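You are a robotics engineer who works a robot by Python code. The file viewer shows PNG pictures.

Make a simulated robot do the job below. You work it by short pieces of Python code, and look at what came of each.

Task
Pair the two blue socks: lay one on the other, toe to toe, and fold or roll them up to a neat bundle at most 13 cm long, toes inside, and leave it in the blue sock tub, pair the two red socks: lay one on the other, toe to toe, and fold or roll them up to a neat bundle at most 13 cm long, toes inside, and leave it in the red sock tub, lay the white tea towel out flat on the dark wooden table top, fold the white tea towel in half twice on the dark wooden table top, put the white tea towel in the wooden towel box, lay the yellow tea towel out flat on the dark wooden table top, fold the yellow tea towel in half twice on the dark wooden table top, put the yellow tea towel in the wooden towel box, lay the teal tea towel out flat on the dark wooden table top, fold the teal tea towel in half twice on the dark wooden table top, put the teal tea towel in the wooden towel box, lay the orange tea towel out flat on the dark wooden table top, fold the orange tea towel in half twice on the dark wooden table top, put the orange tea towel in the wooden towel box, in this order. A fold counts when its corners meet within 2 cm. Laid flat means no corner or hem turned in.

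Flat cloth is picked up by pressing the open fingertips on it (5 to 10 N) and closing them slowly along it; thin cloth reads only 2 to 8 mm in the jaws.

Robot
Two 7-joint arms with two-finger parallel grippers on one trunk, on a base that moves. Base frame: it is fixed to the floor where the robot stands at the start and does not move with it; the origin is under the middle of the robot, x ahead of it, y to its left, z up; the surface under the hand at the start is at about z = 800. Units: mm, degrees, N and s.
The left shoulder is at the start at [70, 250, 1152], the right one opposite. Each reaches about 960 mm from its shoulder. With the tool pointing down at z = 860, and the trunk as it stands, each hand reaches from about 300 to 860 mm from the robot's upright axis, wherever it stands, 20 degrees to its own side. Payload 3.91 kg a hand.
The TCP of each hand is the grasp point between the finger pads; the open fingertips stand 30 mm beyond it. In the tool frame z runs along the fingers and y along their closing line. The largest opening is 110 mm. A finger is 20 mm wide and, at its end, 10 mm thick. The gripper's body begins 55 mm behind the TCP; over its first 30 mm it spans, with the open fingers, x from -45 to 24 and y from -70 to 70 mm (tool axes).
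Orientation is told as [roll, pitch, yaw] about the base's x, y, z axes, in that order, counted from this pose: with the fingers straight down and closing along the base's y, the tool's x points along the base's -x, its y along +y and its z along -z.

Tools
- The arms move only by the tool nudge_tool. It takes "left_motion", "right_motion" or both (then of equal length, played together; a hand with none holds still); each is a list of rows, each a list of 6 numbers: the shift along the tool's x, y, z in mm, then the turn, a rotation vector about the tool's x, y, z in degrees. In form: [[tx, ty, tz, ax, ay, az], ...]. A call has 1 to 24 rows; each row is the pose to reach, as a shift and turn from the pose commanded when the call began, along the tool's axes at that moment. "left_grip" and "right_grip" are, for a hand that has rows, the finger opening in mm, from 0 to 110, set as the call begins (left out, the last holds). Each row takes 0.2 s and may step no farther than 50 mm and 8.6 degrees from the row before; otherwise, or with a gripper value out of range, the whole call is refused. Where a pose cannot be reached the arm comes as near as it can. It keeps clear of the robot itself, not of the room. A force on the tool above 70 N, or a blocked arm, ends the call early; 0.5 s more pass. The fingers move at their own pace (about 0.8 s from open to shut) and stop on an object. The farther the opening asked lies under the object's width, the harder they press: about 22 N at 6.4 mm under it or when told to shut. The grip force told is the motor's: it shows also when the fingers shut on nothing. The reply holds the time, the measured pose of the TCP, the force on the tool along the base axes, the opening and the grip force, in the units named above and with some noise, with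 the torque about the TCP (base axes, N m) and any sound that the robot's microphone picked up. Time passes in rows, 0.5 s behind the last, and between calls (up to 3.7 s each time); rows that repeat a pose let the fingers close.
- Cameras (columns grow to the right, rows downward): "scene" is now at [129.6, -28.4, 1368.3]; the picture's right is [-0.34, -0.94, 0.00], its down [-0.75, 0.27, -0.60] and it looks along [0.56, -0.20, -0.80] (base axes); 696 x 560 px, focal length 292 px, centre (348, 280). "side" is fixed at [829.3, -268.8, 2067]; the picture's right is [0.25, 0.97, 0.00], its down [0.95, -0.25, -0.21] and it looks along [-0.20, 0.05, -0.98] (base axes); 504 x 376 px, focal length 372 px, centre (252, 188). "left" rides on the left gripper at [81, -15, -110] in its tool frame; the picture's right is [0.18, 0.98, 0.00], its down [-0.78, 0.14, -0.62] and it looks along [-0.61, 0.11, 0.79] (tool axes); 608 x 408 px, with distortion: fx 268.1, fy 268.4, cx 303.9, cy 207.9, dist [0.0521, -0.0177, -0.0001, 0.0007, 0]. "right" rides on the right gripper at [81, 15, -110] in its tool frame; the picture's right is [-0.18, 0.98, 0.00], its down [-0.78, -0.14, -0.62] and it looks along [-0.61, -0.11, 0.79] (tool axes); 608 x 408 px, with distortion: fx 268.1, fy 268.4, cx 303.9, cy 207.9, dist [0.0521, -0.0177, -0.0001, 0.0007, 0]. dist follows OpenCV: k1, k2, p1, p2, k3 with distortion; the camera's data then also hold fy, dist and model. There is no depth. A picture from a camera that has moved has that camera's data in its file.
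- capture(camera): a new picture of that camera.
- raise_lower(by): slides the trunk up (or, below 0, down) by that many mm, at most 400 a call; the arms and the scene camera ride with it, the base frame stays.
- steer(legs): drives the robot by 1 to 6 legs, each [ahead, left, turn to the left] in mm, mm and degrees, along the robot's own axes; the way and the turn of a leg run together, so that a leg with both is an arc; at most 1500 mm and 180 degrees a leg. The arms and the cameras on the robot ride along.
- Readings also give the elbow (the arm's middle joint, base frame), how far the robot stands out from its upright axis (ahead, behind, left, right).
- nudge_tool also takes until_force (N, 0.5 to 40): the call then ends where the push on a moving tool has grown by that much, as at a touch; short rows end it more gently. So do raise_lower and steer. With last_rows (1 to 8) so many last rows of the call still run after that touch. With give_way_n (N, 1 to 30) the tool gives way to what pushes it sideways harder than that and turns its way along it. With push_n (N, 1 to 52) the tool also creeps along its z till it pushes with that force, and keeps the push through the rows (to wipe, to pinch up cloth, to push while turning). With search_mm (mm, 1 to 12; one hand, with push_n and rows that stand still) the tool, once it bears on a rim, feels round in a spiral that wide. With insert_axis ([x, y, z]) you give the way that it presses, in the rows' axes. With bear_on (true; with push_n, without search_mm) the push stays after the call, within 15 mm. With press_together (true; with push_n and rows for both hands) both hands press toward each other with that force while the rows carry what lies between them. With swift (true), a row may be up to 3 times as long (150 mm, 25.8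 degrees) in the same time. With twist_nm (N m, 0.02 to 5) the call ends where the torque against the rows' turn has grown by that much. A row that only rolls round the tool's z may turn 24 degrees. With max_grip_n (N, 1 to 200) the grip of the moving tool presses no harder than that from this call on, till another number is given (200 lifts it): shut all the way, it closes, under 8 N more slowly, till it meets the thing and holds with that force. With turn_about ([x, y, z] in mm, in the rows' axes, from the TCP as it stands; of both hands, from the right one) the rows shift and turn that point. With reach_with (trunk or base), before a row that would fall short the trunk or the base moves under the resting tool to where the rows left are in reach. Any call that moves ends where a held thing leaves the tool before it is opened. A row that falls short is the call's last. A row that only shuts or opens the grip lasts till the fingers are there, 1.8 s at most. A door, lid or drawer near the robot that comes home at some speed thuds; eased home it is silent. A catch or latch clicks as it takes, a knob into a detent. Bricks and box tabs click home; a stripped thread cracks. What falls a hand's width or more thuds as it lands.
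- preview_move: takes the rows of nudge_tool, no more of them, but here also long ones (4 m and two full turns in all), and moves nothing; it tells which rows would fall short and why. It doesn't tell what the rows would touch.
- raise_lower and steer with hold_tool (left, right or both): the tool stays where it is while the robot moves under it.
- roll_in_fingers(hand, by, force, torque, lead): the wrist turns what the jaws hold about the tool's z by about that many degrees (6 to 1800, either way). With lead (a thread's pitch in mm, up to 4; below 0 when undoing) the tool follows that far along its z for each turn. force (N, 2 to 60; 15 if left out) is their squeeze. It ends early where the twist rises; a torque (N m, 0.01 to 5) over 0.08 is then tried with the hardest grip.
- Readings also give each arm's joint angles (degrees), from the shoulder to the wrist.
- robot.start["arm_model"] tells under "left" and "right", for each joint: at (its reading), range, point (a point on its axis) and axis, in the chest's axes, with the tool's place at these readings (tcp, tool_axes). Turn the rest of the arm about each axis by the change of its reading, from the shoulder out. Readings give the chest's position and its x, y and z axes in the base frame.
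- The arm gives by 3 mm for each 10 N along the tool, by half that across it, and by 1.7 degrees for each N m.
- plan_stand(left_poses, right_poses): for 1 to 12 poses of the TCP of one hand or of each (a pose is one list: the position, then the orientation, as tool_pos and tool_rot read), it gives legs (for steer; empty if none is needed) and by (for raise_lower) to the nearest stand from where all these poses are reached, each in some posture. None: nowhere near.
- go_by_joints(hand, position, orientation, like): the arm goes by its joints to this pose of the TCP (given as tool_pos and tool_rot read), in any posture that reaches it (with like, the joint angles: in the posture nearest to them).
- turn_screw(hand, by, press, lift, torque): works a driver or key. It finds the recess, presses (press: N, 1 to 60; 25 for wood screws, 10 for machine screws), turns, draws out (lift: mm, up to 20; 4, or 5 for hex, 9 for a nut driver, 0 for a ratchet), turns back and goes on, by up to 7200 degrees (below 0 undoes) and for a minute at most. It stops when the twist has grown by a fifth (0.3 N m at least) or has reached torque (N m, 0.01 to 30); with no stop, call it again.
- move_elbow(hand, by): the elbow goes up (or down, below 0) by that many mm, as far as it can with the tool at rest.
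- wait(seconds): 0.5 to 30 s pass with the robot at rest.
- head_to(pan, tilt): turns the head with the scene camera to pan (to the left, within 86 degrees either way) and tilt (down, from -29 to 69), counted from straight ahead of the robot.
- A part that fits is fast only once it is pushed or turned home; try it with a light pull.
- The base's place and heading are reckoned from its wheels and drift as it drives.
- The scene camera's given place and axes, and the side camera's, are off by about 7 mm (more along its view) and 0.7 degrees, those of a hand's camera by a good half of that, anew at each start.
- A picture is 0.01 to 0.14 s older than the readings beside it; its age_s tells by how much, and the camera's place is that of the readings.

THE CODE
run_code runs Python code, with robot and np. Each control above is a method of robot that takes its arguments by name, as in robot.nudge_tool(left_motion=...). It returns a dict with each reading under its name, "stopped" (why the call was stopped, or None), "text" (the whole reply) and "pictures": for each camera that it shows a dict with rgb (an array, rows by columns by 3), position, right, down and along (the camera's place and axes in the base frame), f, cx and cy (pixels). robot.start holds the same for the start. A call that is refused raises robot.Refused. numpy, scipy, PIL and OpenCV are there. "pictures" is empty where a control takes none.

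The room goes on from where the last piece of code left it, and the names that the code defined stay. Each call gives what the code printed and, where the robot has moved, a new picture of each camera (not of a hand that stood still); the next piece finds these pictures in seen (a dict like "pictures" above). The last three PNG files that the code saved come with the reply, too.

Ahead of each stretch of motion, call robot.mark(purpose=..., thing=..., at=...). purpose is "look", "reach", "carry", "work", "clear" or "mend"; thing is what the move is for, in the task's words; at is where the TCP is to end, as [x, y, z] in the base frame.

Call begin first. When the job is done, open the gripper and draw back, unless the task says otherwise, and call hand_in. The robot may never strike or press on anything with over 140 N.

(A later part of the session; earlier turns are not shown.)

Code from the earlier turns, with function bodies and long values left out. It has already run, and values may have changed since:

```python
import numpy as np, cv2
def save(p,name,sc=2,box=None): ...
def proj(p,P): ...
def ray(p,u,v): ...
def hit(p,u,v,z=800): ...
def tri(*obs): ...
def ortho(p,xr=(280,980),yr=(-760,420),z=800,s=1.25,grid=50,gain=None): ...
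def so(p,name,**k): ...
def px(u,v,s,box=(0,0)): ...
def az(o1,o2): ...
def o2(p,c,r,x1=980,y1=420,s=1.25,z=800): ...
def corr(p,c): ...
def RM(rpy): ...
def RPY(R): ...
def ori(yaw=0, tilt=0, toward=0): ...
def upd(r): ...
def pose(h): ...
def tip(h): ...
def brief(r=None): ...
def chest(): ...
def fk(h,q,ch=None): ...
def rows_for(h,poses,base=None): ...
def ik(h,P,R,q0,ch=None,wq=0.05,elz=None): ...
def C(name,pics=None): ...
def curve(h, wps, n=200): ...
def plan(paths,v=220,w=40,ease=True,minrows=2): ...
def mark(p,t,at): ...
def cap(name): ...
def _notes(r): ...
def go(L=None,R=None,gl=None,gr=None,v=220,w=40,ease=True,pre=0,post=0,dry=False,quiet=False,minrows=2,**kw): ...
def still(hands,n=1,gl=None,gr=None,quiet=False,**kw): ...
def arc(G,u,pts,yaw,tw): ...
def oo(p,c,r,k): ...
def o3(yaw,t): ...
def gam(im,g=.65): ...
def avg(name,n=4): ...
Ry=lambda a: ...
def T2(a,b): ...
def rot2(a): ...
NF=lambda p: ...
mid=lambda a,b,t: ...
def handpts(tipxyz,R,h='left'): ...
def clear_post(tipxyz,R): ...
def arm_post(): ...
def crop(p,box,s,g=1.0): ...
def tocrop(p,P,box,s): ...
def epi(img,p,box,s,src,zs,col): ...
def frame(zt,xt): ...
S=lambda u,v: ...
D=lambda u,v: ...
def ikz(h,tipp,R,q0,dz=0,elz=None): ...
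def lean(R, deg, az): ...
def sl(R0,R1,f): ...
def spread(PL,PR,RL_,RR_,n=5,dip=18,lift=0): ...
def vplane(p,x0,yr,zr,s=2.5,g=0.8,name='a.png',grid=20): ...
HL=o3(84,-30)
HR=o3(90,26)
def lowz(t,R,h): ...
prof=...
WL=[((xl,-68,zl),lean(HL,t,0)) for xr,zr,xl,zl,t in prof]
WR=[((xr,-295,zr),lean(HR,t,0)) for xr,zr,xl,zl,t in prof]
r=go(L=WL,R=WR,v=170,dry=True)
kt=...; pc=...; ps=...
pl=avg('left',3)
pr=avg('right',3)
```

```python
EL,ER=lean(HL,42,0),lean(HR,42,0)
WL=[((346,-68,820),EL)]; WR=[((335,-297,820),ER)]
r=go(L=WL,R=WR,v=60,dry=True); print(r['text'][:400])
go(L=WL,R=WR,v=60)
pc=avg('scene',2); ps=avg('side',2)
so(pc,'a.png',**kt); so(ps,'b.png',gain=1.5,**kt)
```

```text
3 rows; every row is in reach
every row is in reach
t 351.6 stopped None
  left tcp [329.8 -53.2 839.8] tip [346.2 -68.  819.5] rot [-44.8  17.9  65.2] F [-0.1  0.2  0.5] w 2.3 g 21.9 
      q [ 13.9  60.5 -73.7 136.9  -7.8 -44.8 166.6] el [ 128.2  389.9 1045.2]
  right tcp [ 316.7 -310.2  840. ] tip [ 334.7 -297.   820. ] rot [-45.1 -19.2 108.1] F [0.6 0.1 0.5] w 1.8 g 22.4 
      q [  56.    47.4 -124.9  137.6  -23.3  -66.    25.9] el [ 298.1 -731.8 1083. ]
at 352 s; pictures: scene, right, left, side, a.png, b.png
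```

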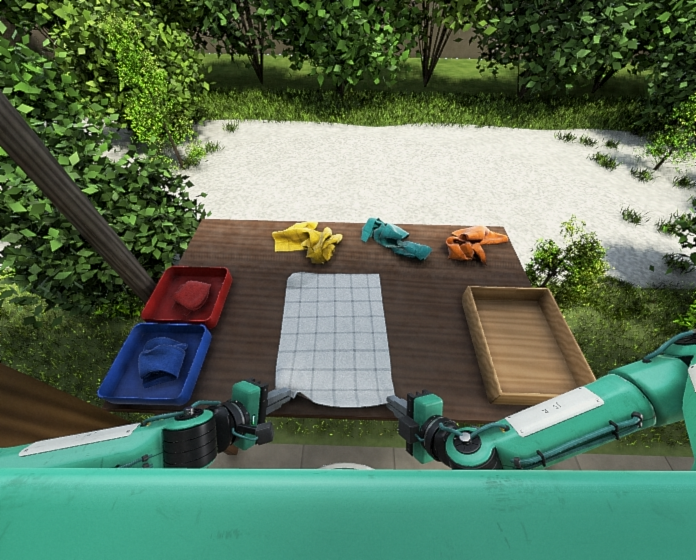

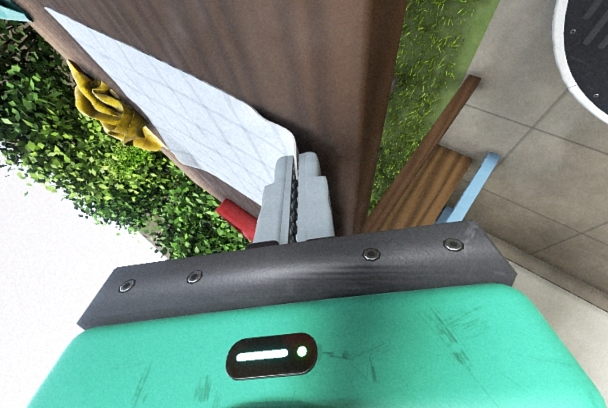

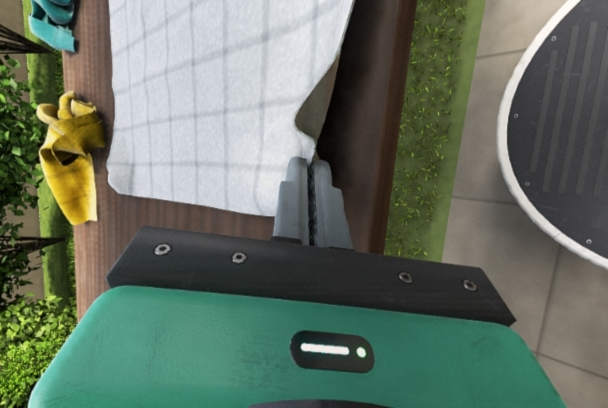

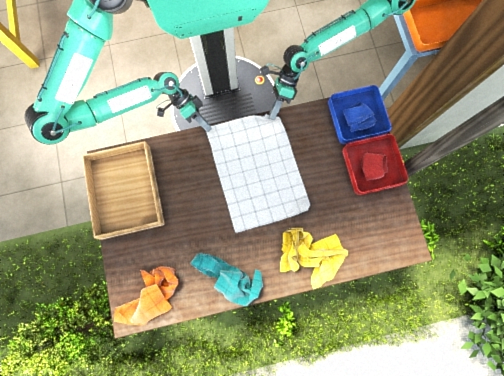

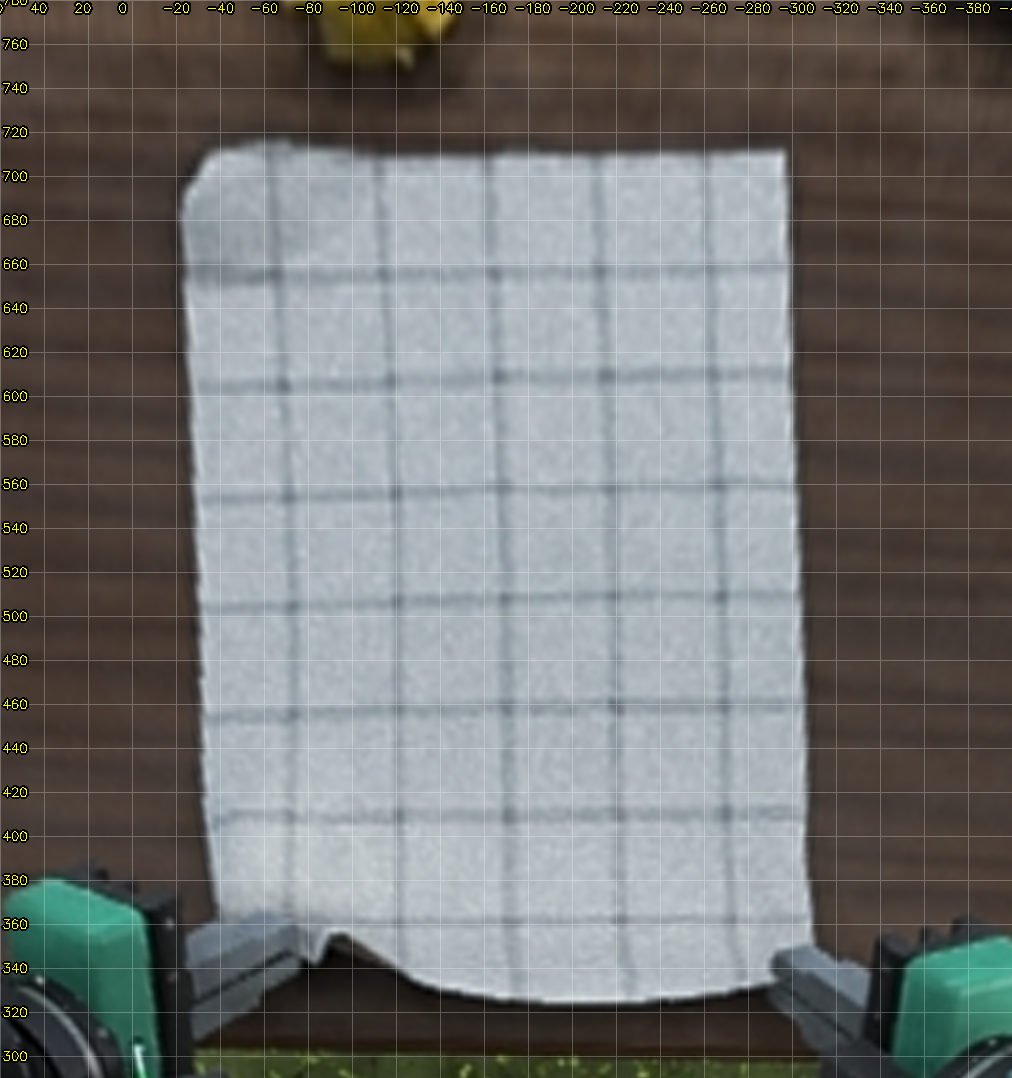

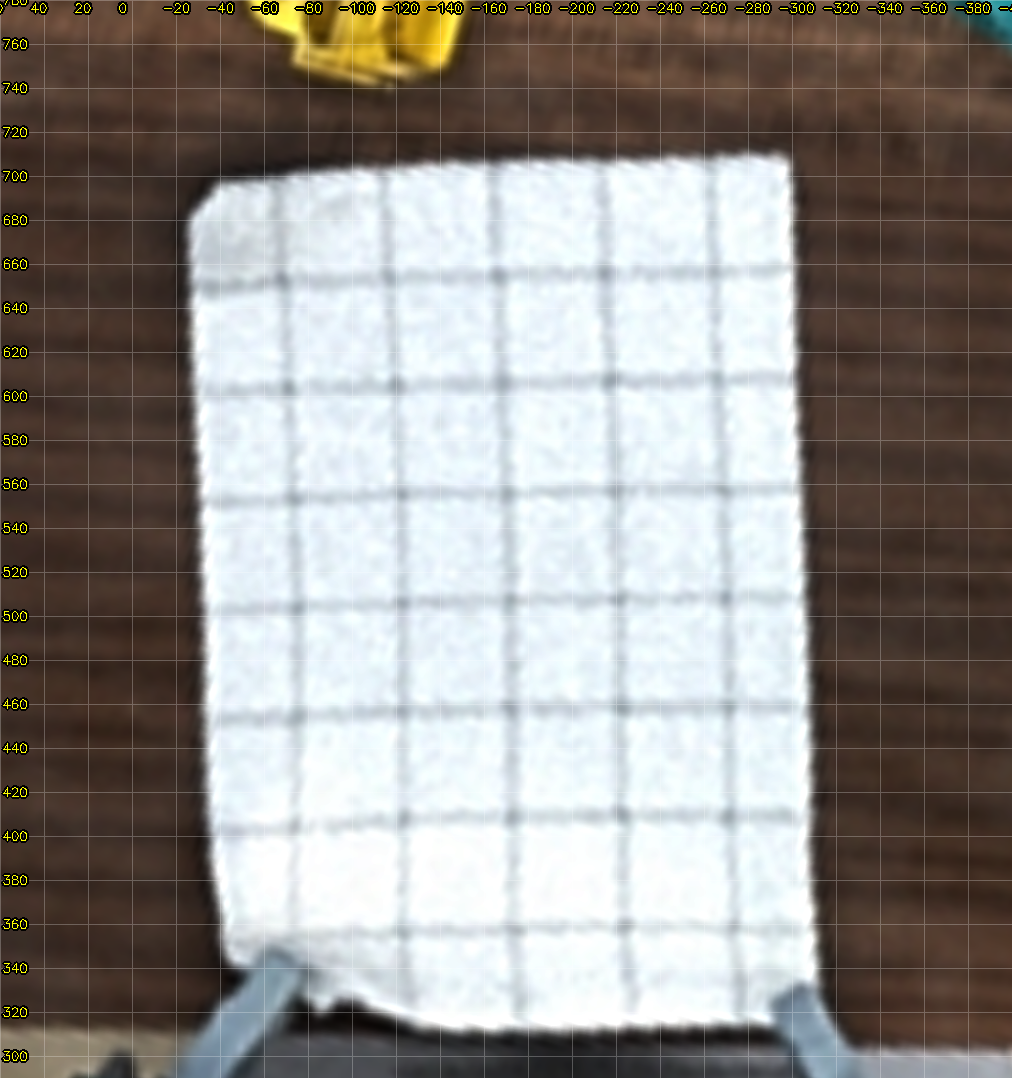

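```python
go(L=[((334,-72,820),EL)],R=[((331,-301,820),ER)],v=60)
pc=avg('scene',2); ps=avg('side',2)
so(pc,'a.png',**kt); so(ps,'b.png',gain=1.5,**kt)
```

```text
t 352.9 stopped None
  left tcp [318.3 -57.7 840.9] tip [334.4 -72.7 820.5] rot [-44.3  18.2  64.8] F [0.  0.4 0.4] w 2.3 g 22.3 
      q [  8.1  59.5 -68.7 137.9  -6.5 -45.2 162.4] el [ 109.   387.1 1034.9]
  right tcp [ 313.4 -314.6  839.5] tip [ 331.4 -301.4  819.5] rot [-45.1 -19.2 108.1] F [ 0.6 -0.1  0.6] w 1.8 g 21.7 
      q [  55.8   48.2 -125.4  137.9  -24.2  -65.8   26. ] el [ 294.1 -736.1 1085. ]
at 353 s; pictures: scene, right, left, side, a.png, b.png
```

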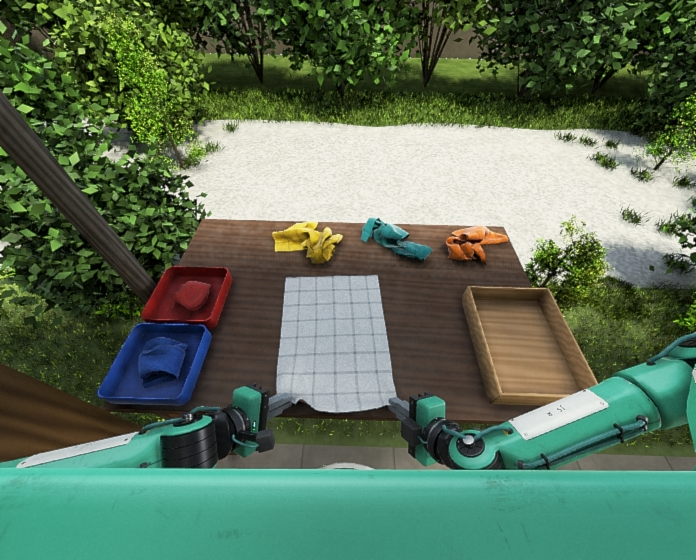

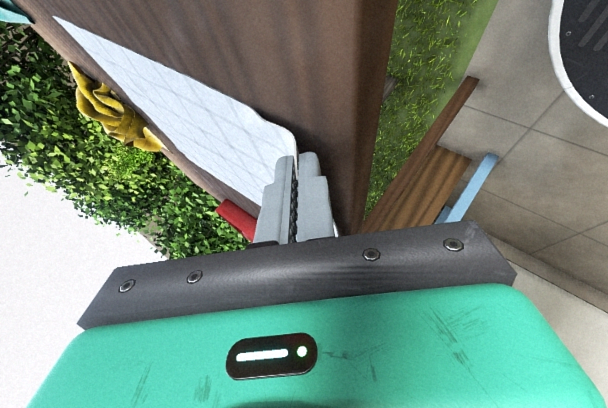

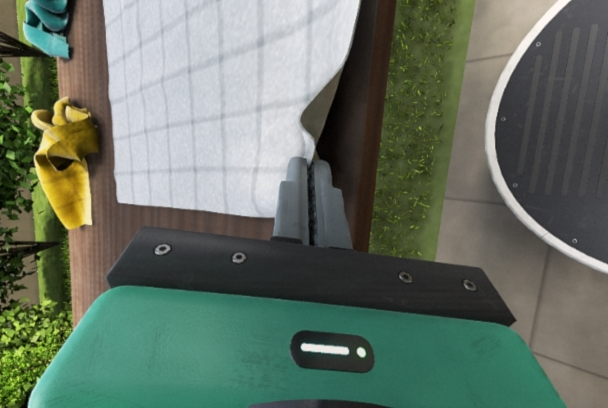

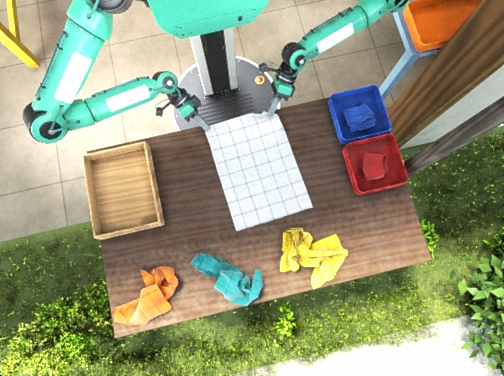

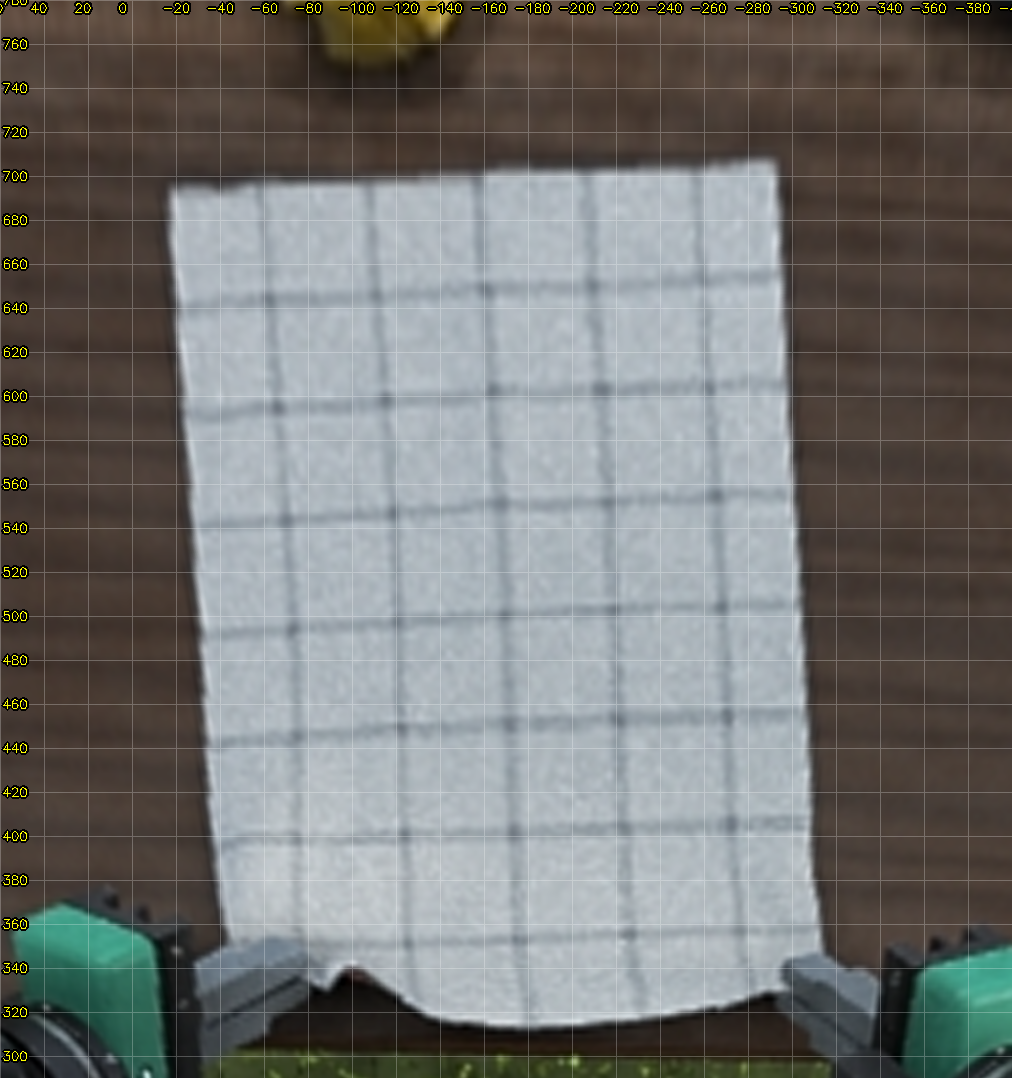

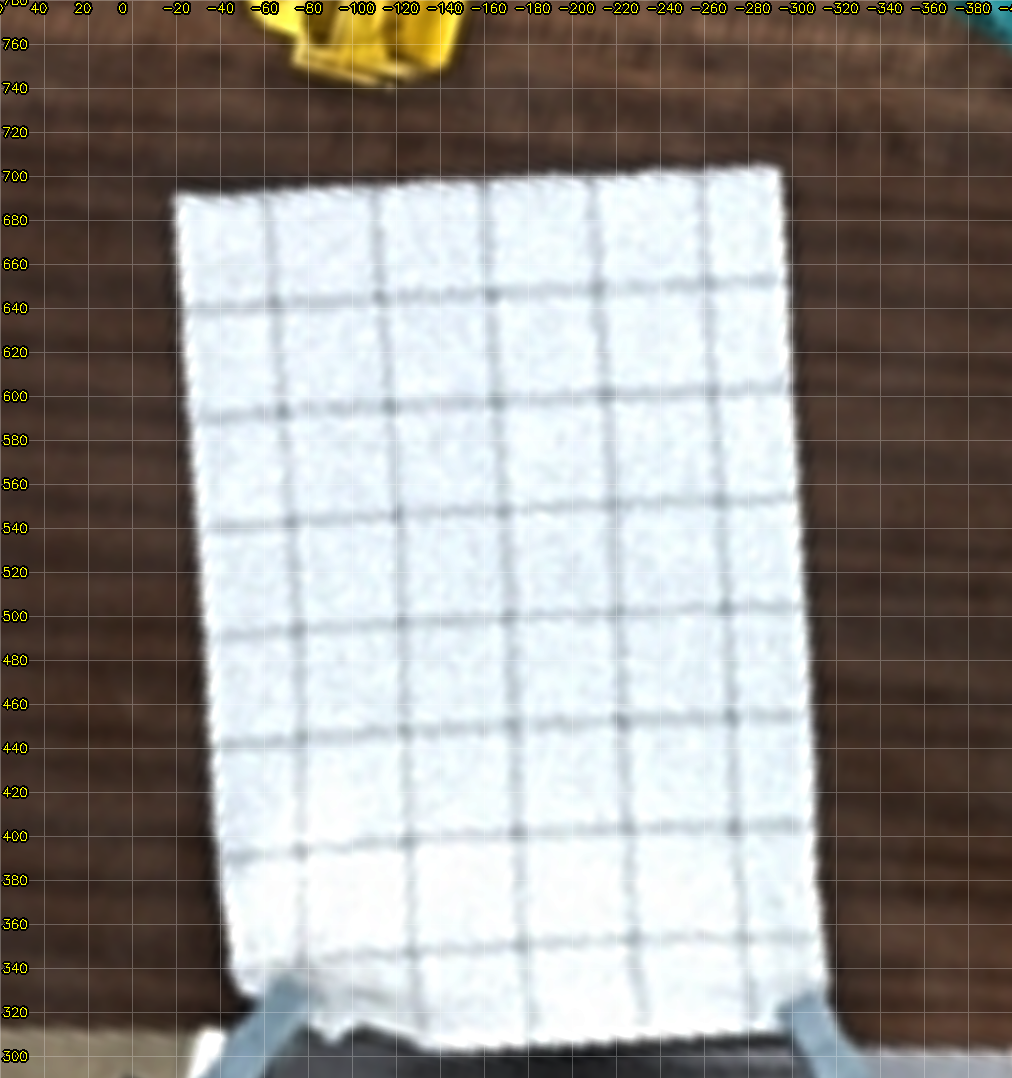

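```python
mark('clear','white tea towel',(320,-20,890))
still(['left','right'],1,gl=26,gr=24,quiet=True)
a,b=tip('left'),tip('right')
dl=np.array([-0.6,0.72,0.35]); dr=np.array([-0.6,-0.6,0.5])
WL=[(a+50*dl,EL),((335,-10,890),lean(o3(55,-12),22,0))]; WR=[(b+45*dr,ER),((335,-345,890),lean(o3(90,10),22,0))]
r=go(L=WL,R=WR,v=120,dry=True); print(r['text'][:400])
go(L=WL,R=WR,v=120)
pc=avg('scene',2); ps=avg('side',2); pl=avg('left',2)
so(pc,'a.png',**kt); so(ps,'b.png',gain=1.5,**kt); so(pl,'c.png',xr=(270,420),yr=(-160,20),s=5,z=802,grid=20)
```

```text
8 rows; left hand would fall short: row 4, 5, 6, 7, 8 (row 4: joint 4 at its end (1 is at the shoulder); short by 11.0 mm and 6.0 degrees; the last pose is in reach with the trunk moved by 50.0 mm; with reach_with the robot looks for a place from which the rows are in reach)
right hand would fall short: row 3, 4, 5, 6, 7, 8 (row 3: joint 4 at its end (1 is at the shoulder); short by 4.0 mm and 1.0 degrees; the last pose is in reach with the trunk moved by 50.0 mm; with reach_with the robot looks for a place from which the rows are in reach)
left hand would fall short: row 4, 5, 6, 7, 8 (row 4: joint 4 at its end (1 is at the shoulder); short by 11.0 mm and 6.0 degrees; the last pose is in reach with the trunk moved by 50.0 mm; with reach_with the robot looks for a place from which the rows are in reach)
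right hand would fall short: row 3, 4, 5, 6, 7, 8 (row 3: joint 4 at its end (1 is at the shoulder); short by 4.0 mm and 1.0 degrees
  NOTE ['right hand out of reach, approached as far as the arm can: row 3 (row 3: joint 4 at its end (1 is at the shoulder); short by 4.0 mm and 1.0 degrees)']
t 354.6 stopped None
  left tcp [288.5 -18.8 861.7] tip [304.2 -33.2 840.6] rot [-42.7  16.7  64.6] F [-0.1  0.4  0.5] w 26.5 g 0.0 
      q [ -5.9  66.7 -56.4 143.5  -5.  -42.9 158.1] el [  64.1  412.  1076.8]
  right tcp [ 288.4 -341.4  863.4] tip [ 306.2 -328.6  842.9] rot [-43.9 -18.7 107.2] F [ 0.6 -0.1  0.9] w 23.9 g 0.1 
      q [  53.    55.5 -124.3  143.9  -25.6  -65.6   21.6] el [ 255.1 -768.9 1096.9]
at 355 s; pictures: scene, right, left, side, a.png, b.png, c.png
```

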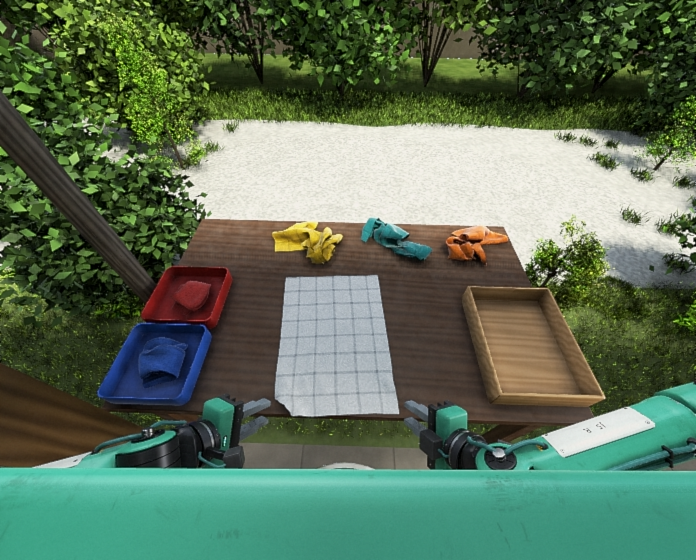

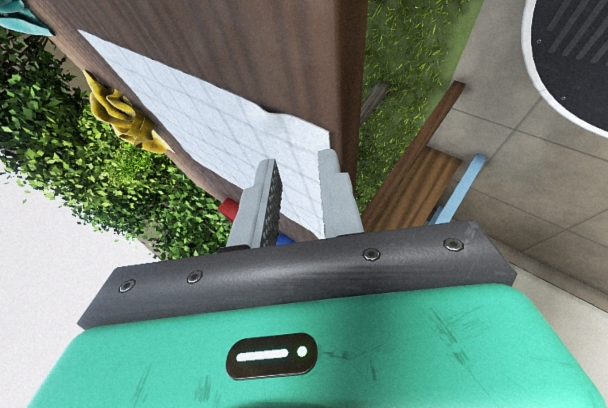

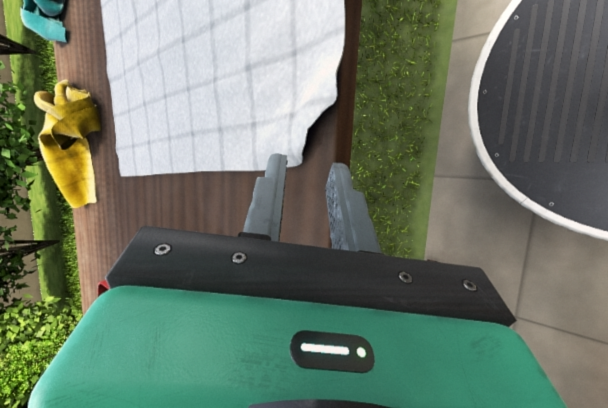

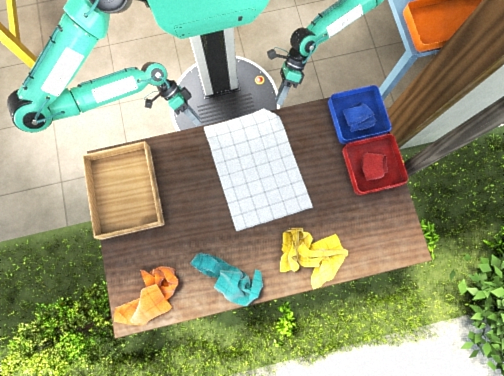

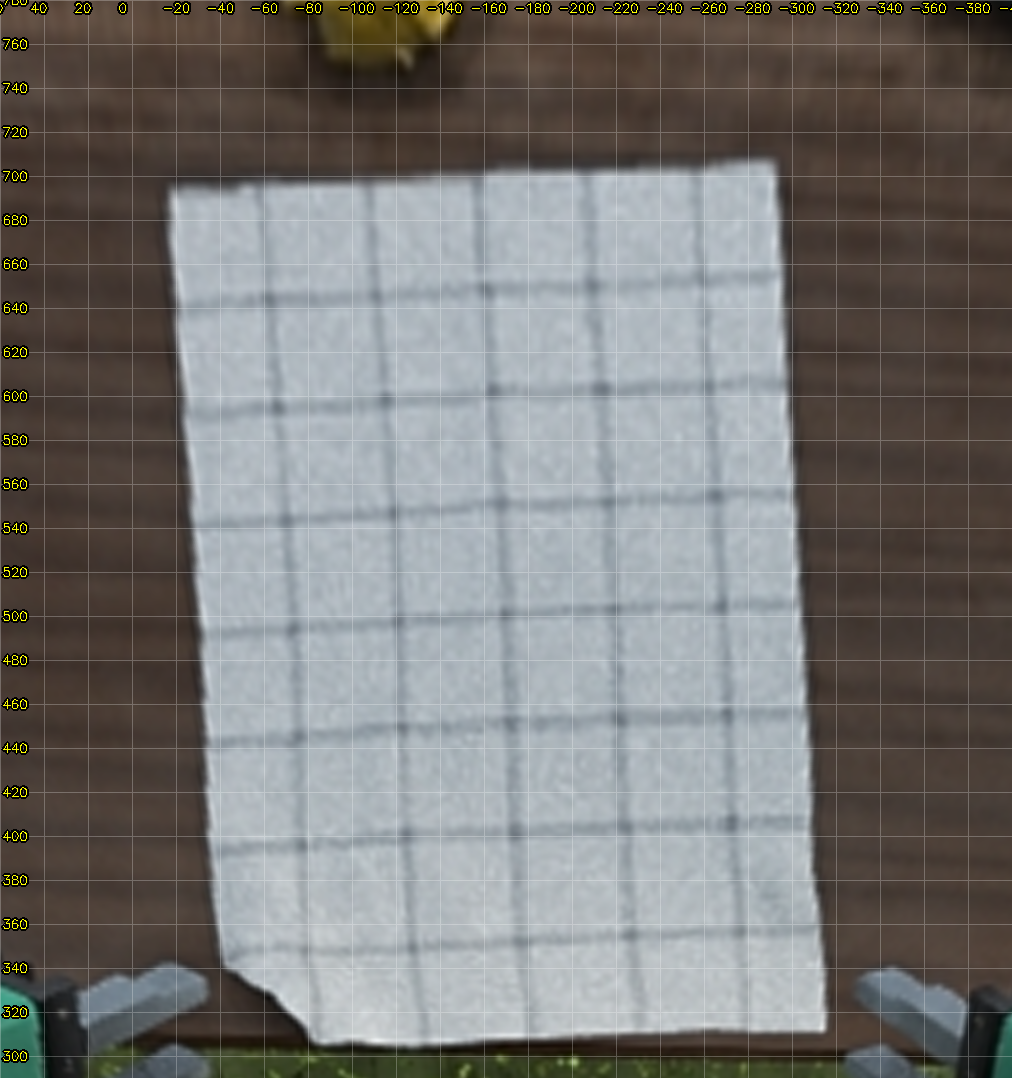

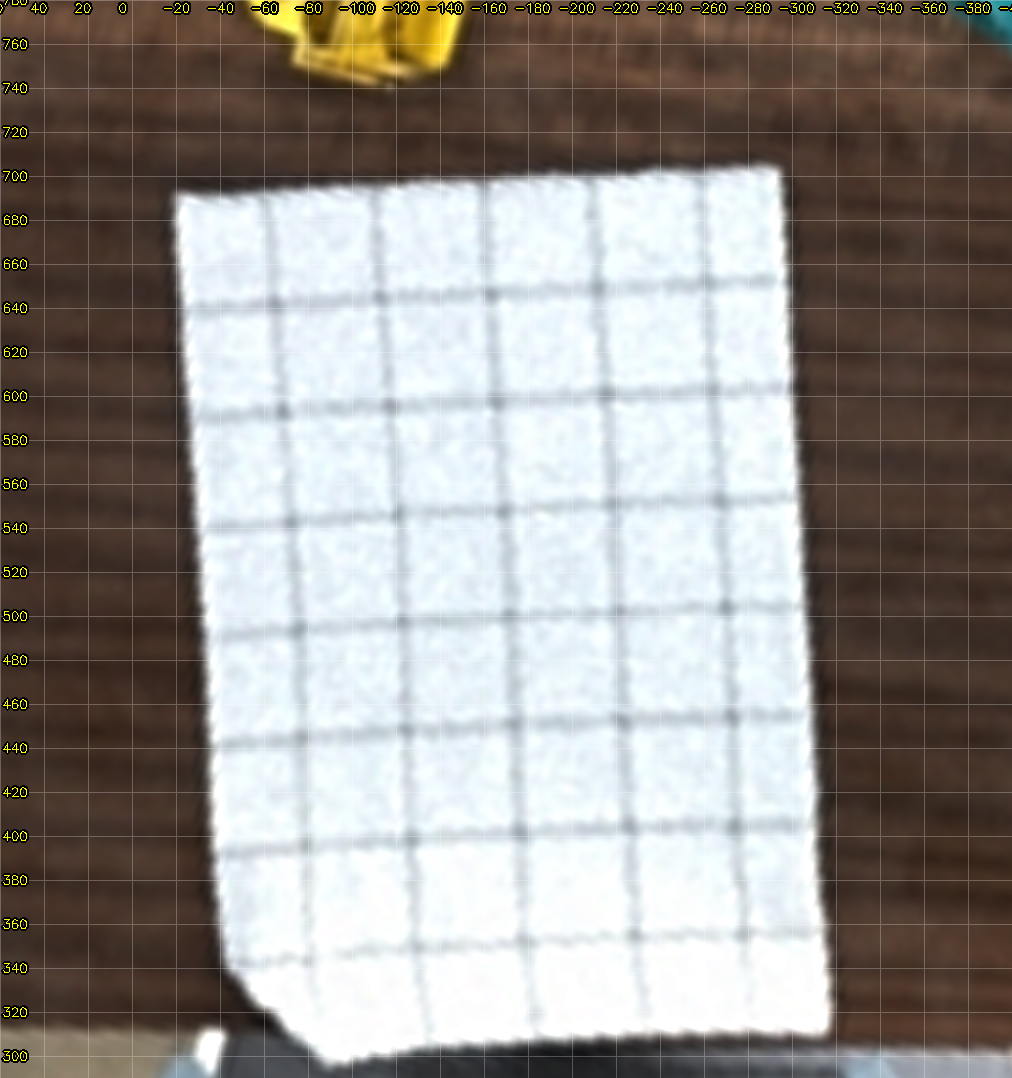

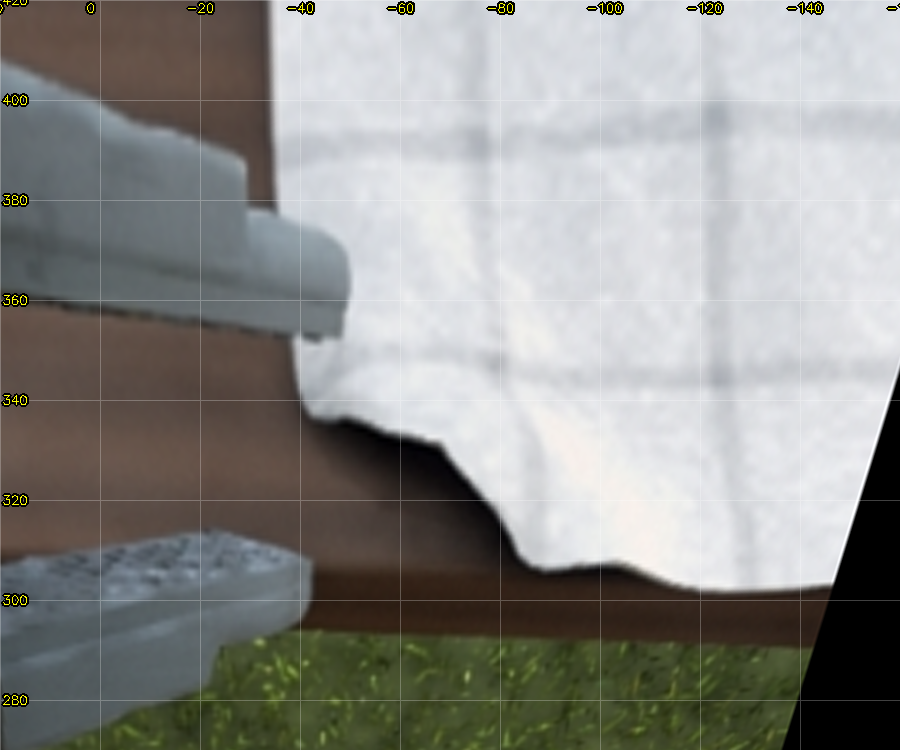

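```python
def G(L=None,R=None,**kw):
    chk={k_:v for k_,v in kw.items() if k_ in('v','w','ease')}
    r=go(L=L,R=R,dry=True,quiet=True,**chk) if False else None
    import io,contextlib
    with contextlib.redirect_stdout(io.StringIO()): r=go(L=L,R=R,dry=True,**chk)
    if 'every row' not in r['text']: raise RuntimeError(r['text'][:700])
    return go(L=L,R=R,**kw)
mark('reach','white tea towel',(693,-278,805))
RF=ori(93,0,0)
WL=[((370,-25,875),lean(o3(50,-10),20,0)),((430,-20,890),lean(o3(20,0),6,0)),((470,-10,895),ori(-10,0,0))]
WR=[((375,-325,875),lean(o3(90,12),22,0)),((600,-290,880),lean(RF,5,0)),((691,-278,832),RF)]
G(L=WL,R=WR,v=230,w=55,gl=30,gr=30)
pr=avg('right',2); so(pr,'a.png',xr=(620,760),yr=(-340,-200),s=6,z=802,grid=10,gain=1.3)
```

```text
Traceback (most recent call last):
  File "code121", line 12, in <module>
    G(L=WL,R=WR,v=230,w=55,gl=30,gr=30)
    ~^^^^^^^^^^^^^^^^^^^^^^^^^^^^^^^^^^
  File "code121", line 6, in G
    if 'every row' not in r['text']: raise RuntimeError(r['text'][:700])
                                     ^^^^^^^^^^^^^^^^^^^^^^^^^^^^^^^^^^^
RuntimeError: left hand would fall short: row 1, 2, 3, 4, 5 (row 1: joint 4 at its end (1 is at the shoulder); short by 5.0 mm and 2.0 degrees; another posture of the arm reaches the last pose; with reach_with the robot looks for a place from which the rows are in reach)
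right hand would fall short: row 1, 2, 3, 4, 5 (row 1: joint 4 at its end (1 is at the shoulder); short by 8.0 mm and 3.0 degrees; another posture of the arm reaches the last pose; with reach_with the robot looks for a place from which the rows are in reach)
at 355 s; pictures: scene, side
```

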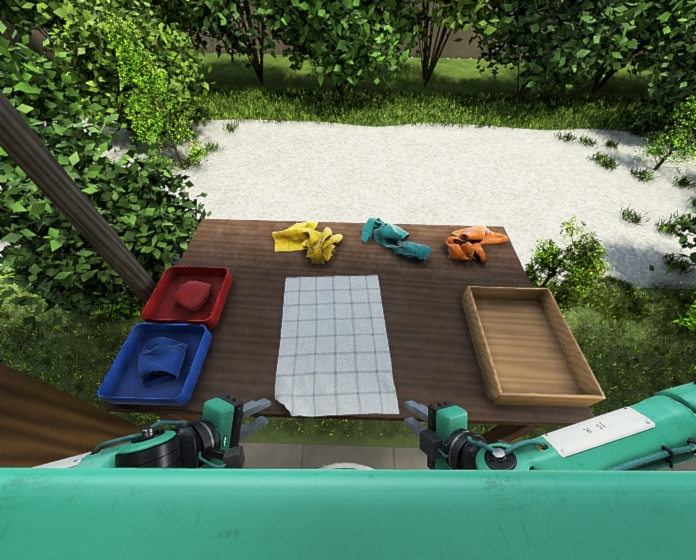

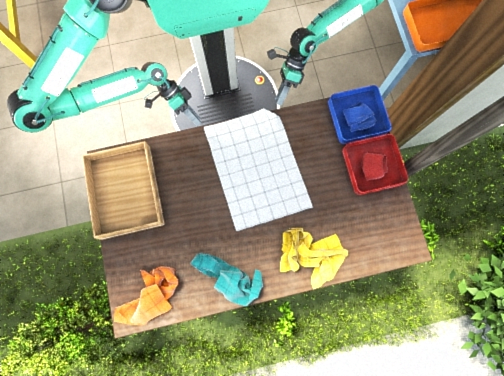

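```python
WL=[((385,-28,848),lean(HL,38,0)),((450,-20,870),lean(o3(40,-8),15,0)),((490,-10,880),ori(-5,0,0))]
WR=[((390,-322,850),lean(HR,38,0)),((590,-292,872),lean(o3(92,8),10,0)),((691,-278,832),RF)]
G(L=WL,R=WR,v=230,w=55,gl=30,gr=30)
pr=avg('right',2); so(pr,'a.png',xr=(620,760),yr=(-340,-200),s=6,z=802,grid=10,gain=1.3)
```

```text
t 358.2 stopped None
  left tcp [489.9 -10.1 910.7] tip [489.8 -10.1 880.7] rot [ 0.   0.2 -5. ] F [0.2 0.3 0.1] w 30.4 g 0.0 
      q [ 57.8  45.3 -74.5 115.6  66.4 -92.1  61.8] el [ 322.9  322.  1097. ]
  right tcp [ 689.9 -276.8  861.4] tip [ 689.8 -276.8  831.4] rot [ 0.1  0.  93.1] F [ 0.3 -0.2 -0.3] w 29.9 g 0.0 
      q [  85.9   13.7 -115.8   65.9   97.6  -64.   -41.8] el [ 461.9 -526.  1214.1]
at 358 s; pictures: scene, right, left, side, a.png
```

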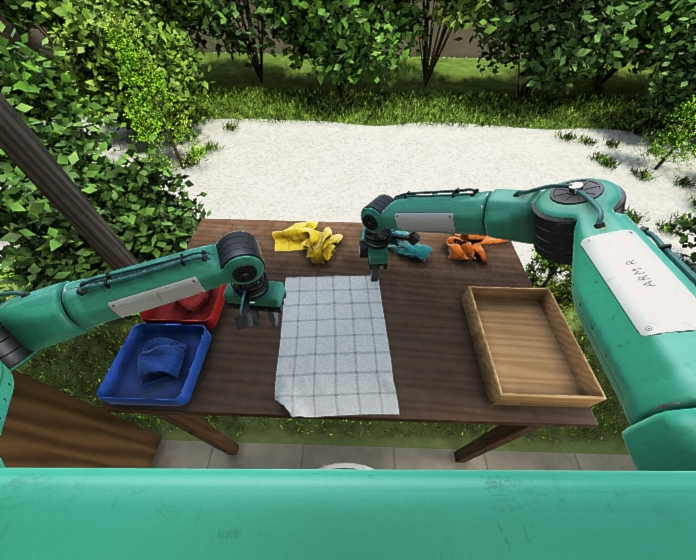

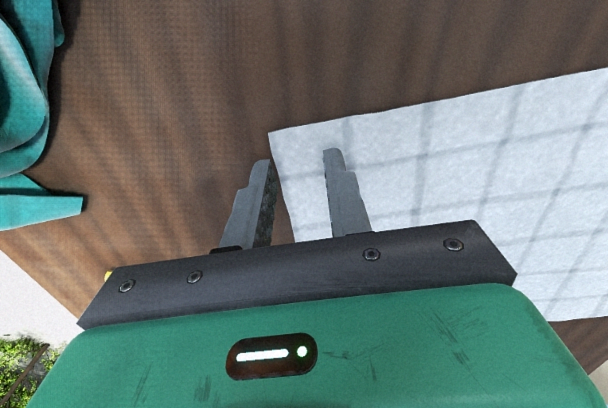

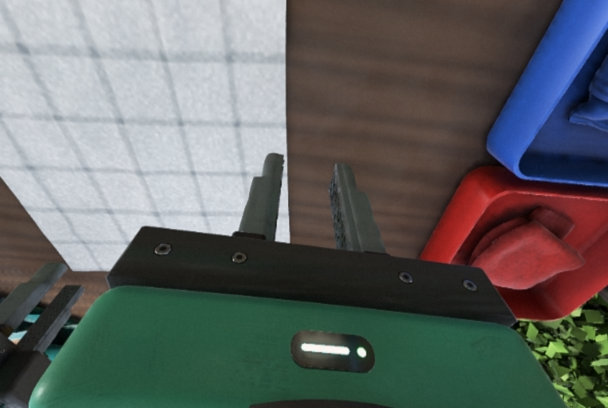

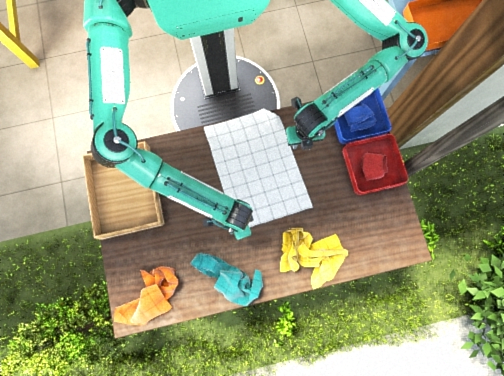

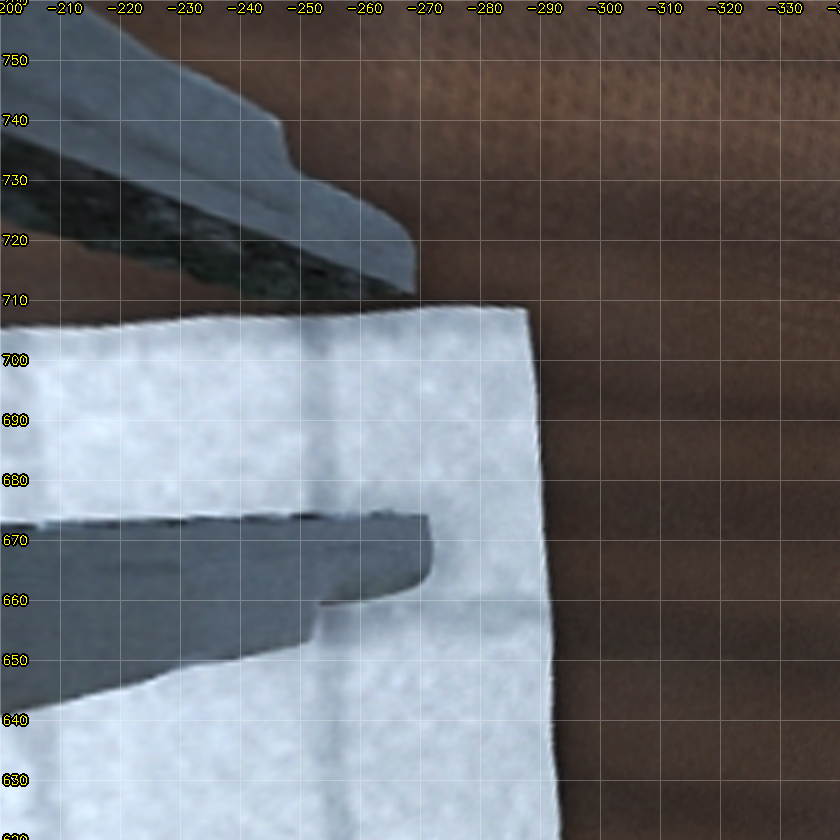

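```python
r=go(R=[((695.5,-274,800),RF)],v=40,ease=False,until_force=3)
z=tip('right')[2]
mark('work','white tea towel',(737,-322,z))
G(R=[((737,-322,z),ori(90,0,0))],v=70,push_n=4)
pc=avg('scene',2); ps=avg('side',2); pr=avg('right',2)
so(pc,'a.png',**kt); so(ps,'b.png',gain=1.5,**kt)
```

```text
NOTE ["stopped in row 5 (right hand): the force on the tool changed by as much as was asked; the commanded pose now lies on the row's line, as far along as the tool got"]
t 360.1 stopped stopped in row 5 (right hand): the force on the tool changed by as much as was asked; the commanded pose now lies on the row's line, as far along as the tool got
  left tcp [490.  -10.1 910.4] tip [489.9 -10.1 880.4] rot [-0.1  0.2 -4.9] F [0.  0.1 0.3] w 30.4 g 0.1 
      q [ 57.7  45.3 -74.4 115.6  66.4 -92.1  61.8] el [ 322.9  322.  1097. ]
  right tcp [ 694.3 -274.9  838. ] tip [ 694.2 -275.   808. ] rot [ 0.2  0.1 93.1] F [ 0.4 -0.6  0.5] w 29.9 g 0.1 
      q [  83.2   12.3 -115.3   62.2   96.7  -63.3  -43.2] el [ 460.9 -516.  1195. ]
t 361.9 stopped None
  left tcp [489.7  -9.9 910.6] tip [489.6  -9.9 880.6] rot [-0.1  0.1 -4.9] F [0.  0.2 0.3] w 30.4 g 0.0 
      q [ 57.7  45.3 -74.5 115.5  66.4 -92.1  61.8] el [ 322.9  322.  1097. ]
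  right tcp [ 736.6 -321.1  838.3] tip [ 736.5 -321.   808.3] rot [ 0.1 -0.2 89.7] F [-1.1  1.5  4.7] w 30.4 g 0.9 
      q [  81.2   13.  -112.5   52.2   98.6  -65.2  -50.7] el [ 457.8 -520.  1181.9]
at 362 s; pictures: scene, right, side, a.png, b.png
```

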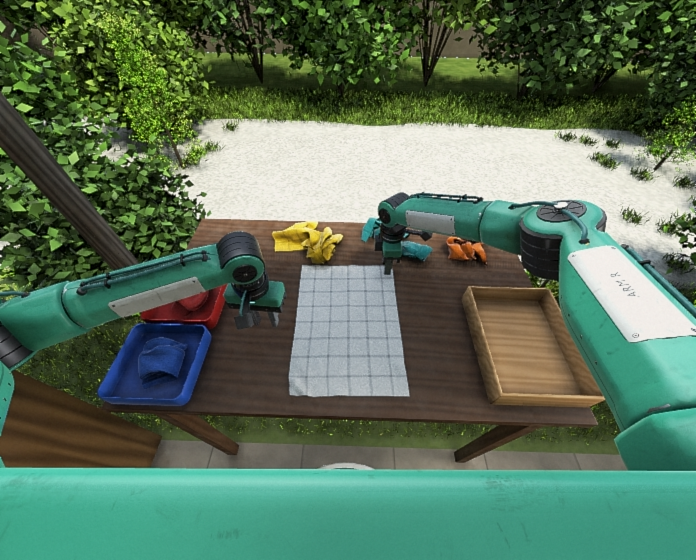

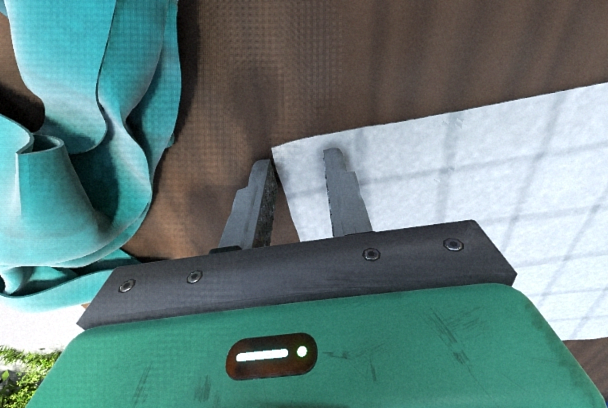

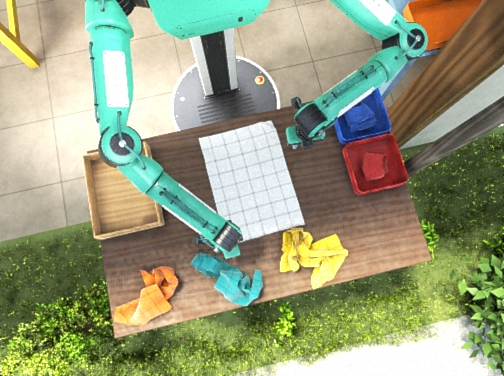

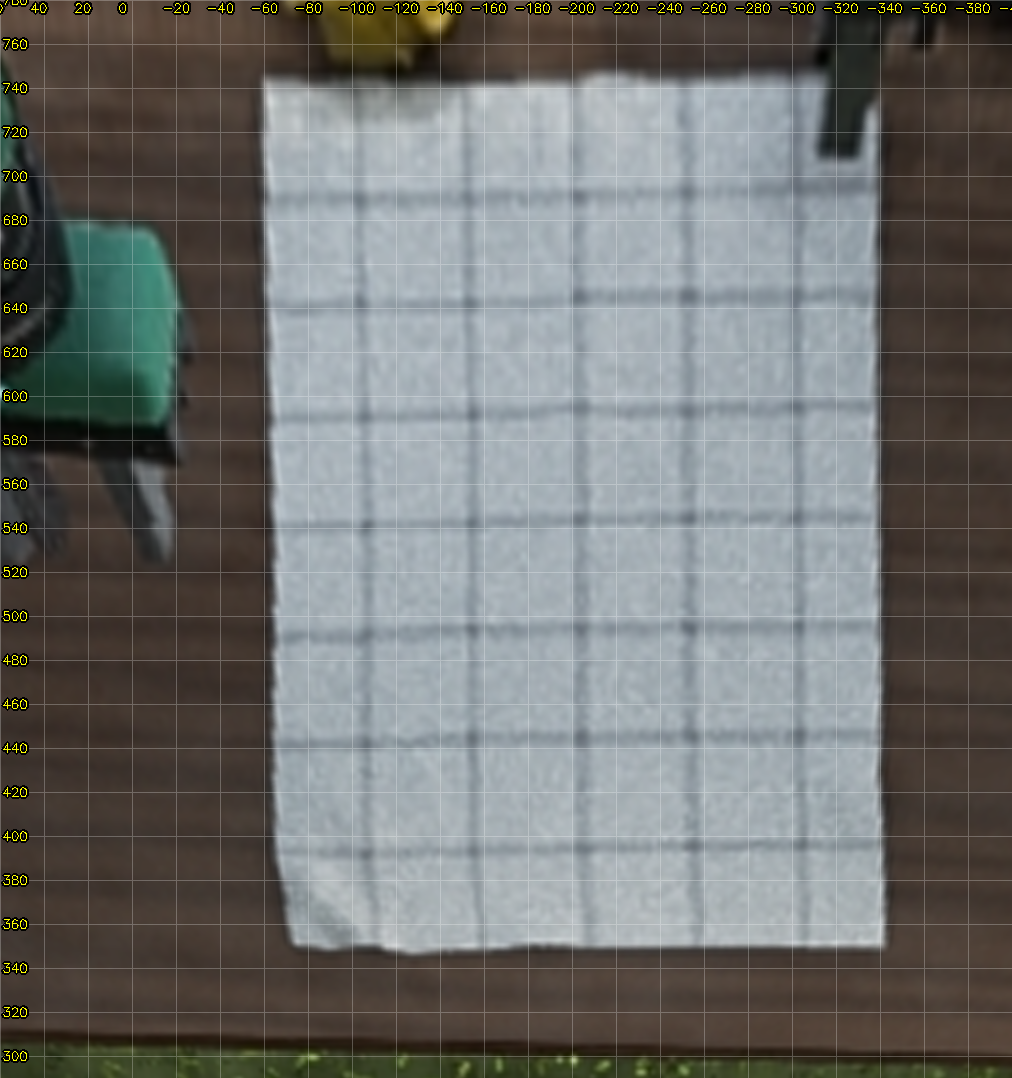

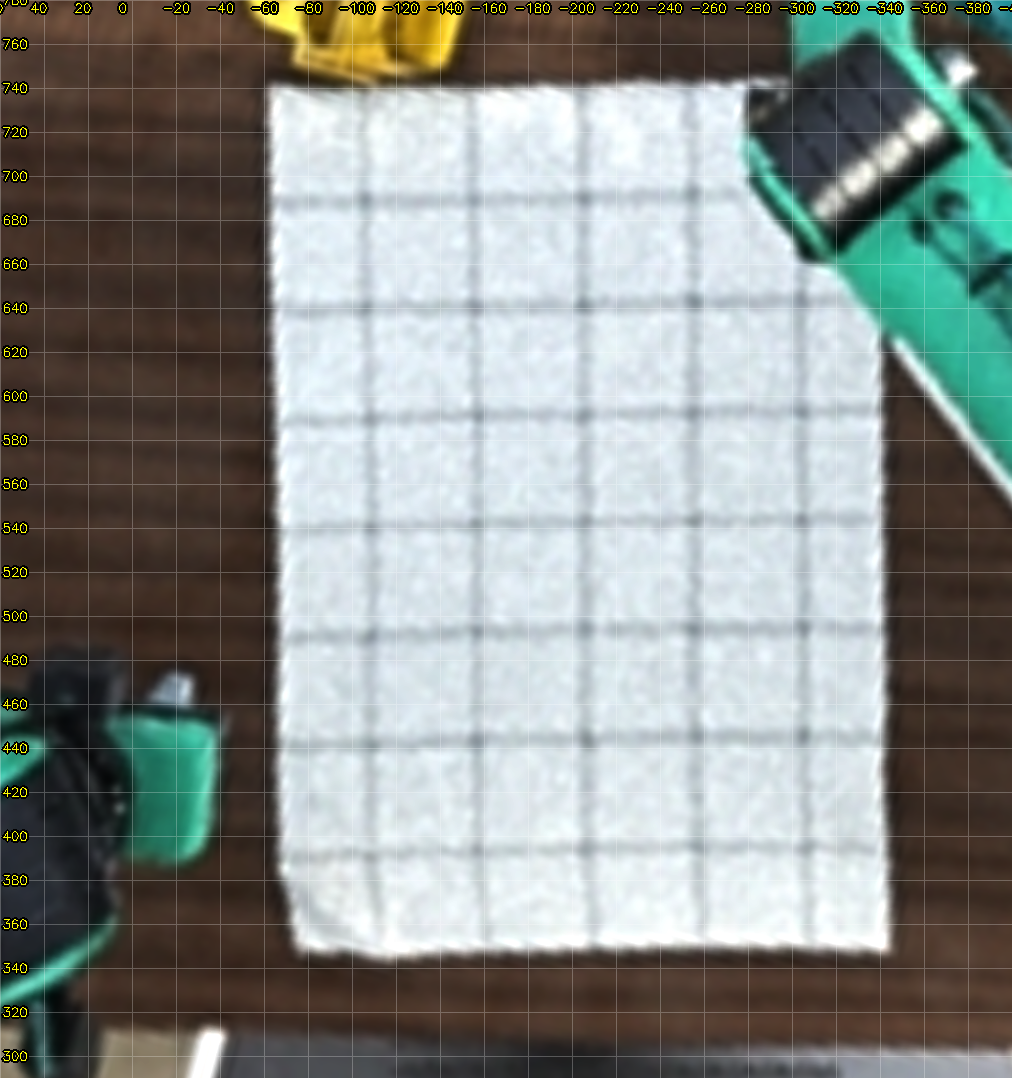

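```python
G(R=[((736,-337,z),ori(89,0,0))],v=60,push_n=3.5,quiet=True)
mark('reach','white tea towel',(727,-92,803))
LF=ori(-91,0,0); RF=ori(89,0,0)
G(L=[((640,-55,868),ori(-60,0,0)),((724,-92,835),LF)],R=[((736,-337,z+14),RF),((735,-337,z+18),RF)],v=200,w=55)
pc=avg('scene',2); ps=avg('side',2); pl=avg('left',2); pr=avg('right',2)
so(pc,'a.png',**kt); so(pl,'b.png',xr=(660,800),yr=(-150,-10),s=6,z=800,grid=10,gain=1.0); so(pr,'c.png',xr=(660,800),yr=(-400,-260),s=6,z=807,grid=10,gain=1.3)
```

```text
t 365.7 stopped None
  left tcp [724.  -93.3 865.4] tip [723.9 -93.3 835.4] rot [ -0.1   0.  -91.2] F [0.  0.2 0. ] w 30.4 g 0.0 
      q [ 69.7  15.7 -81.8  58.5  71.9 -81.7 -48.5] el [ 437.8  140.9 1117. ]
  right tcp [ 733.9 -338.   854.3] tip [ 733.9 -338.   824.3] rot [ 0.  0. 89.] F [ 0.5 -0.2 -0.3] w 29.9 g 0.0 
      q [  82.9   16.1 -112.    56.5   97.5  -66.   -48.7] el [ 456.1 -542.  1195.1]
at 366 s; pictures: scene, right, left, side, a.png, b.png, c.png
```

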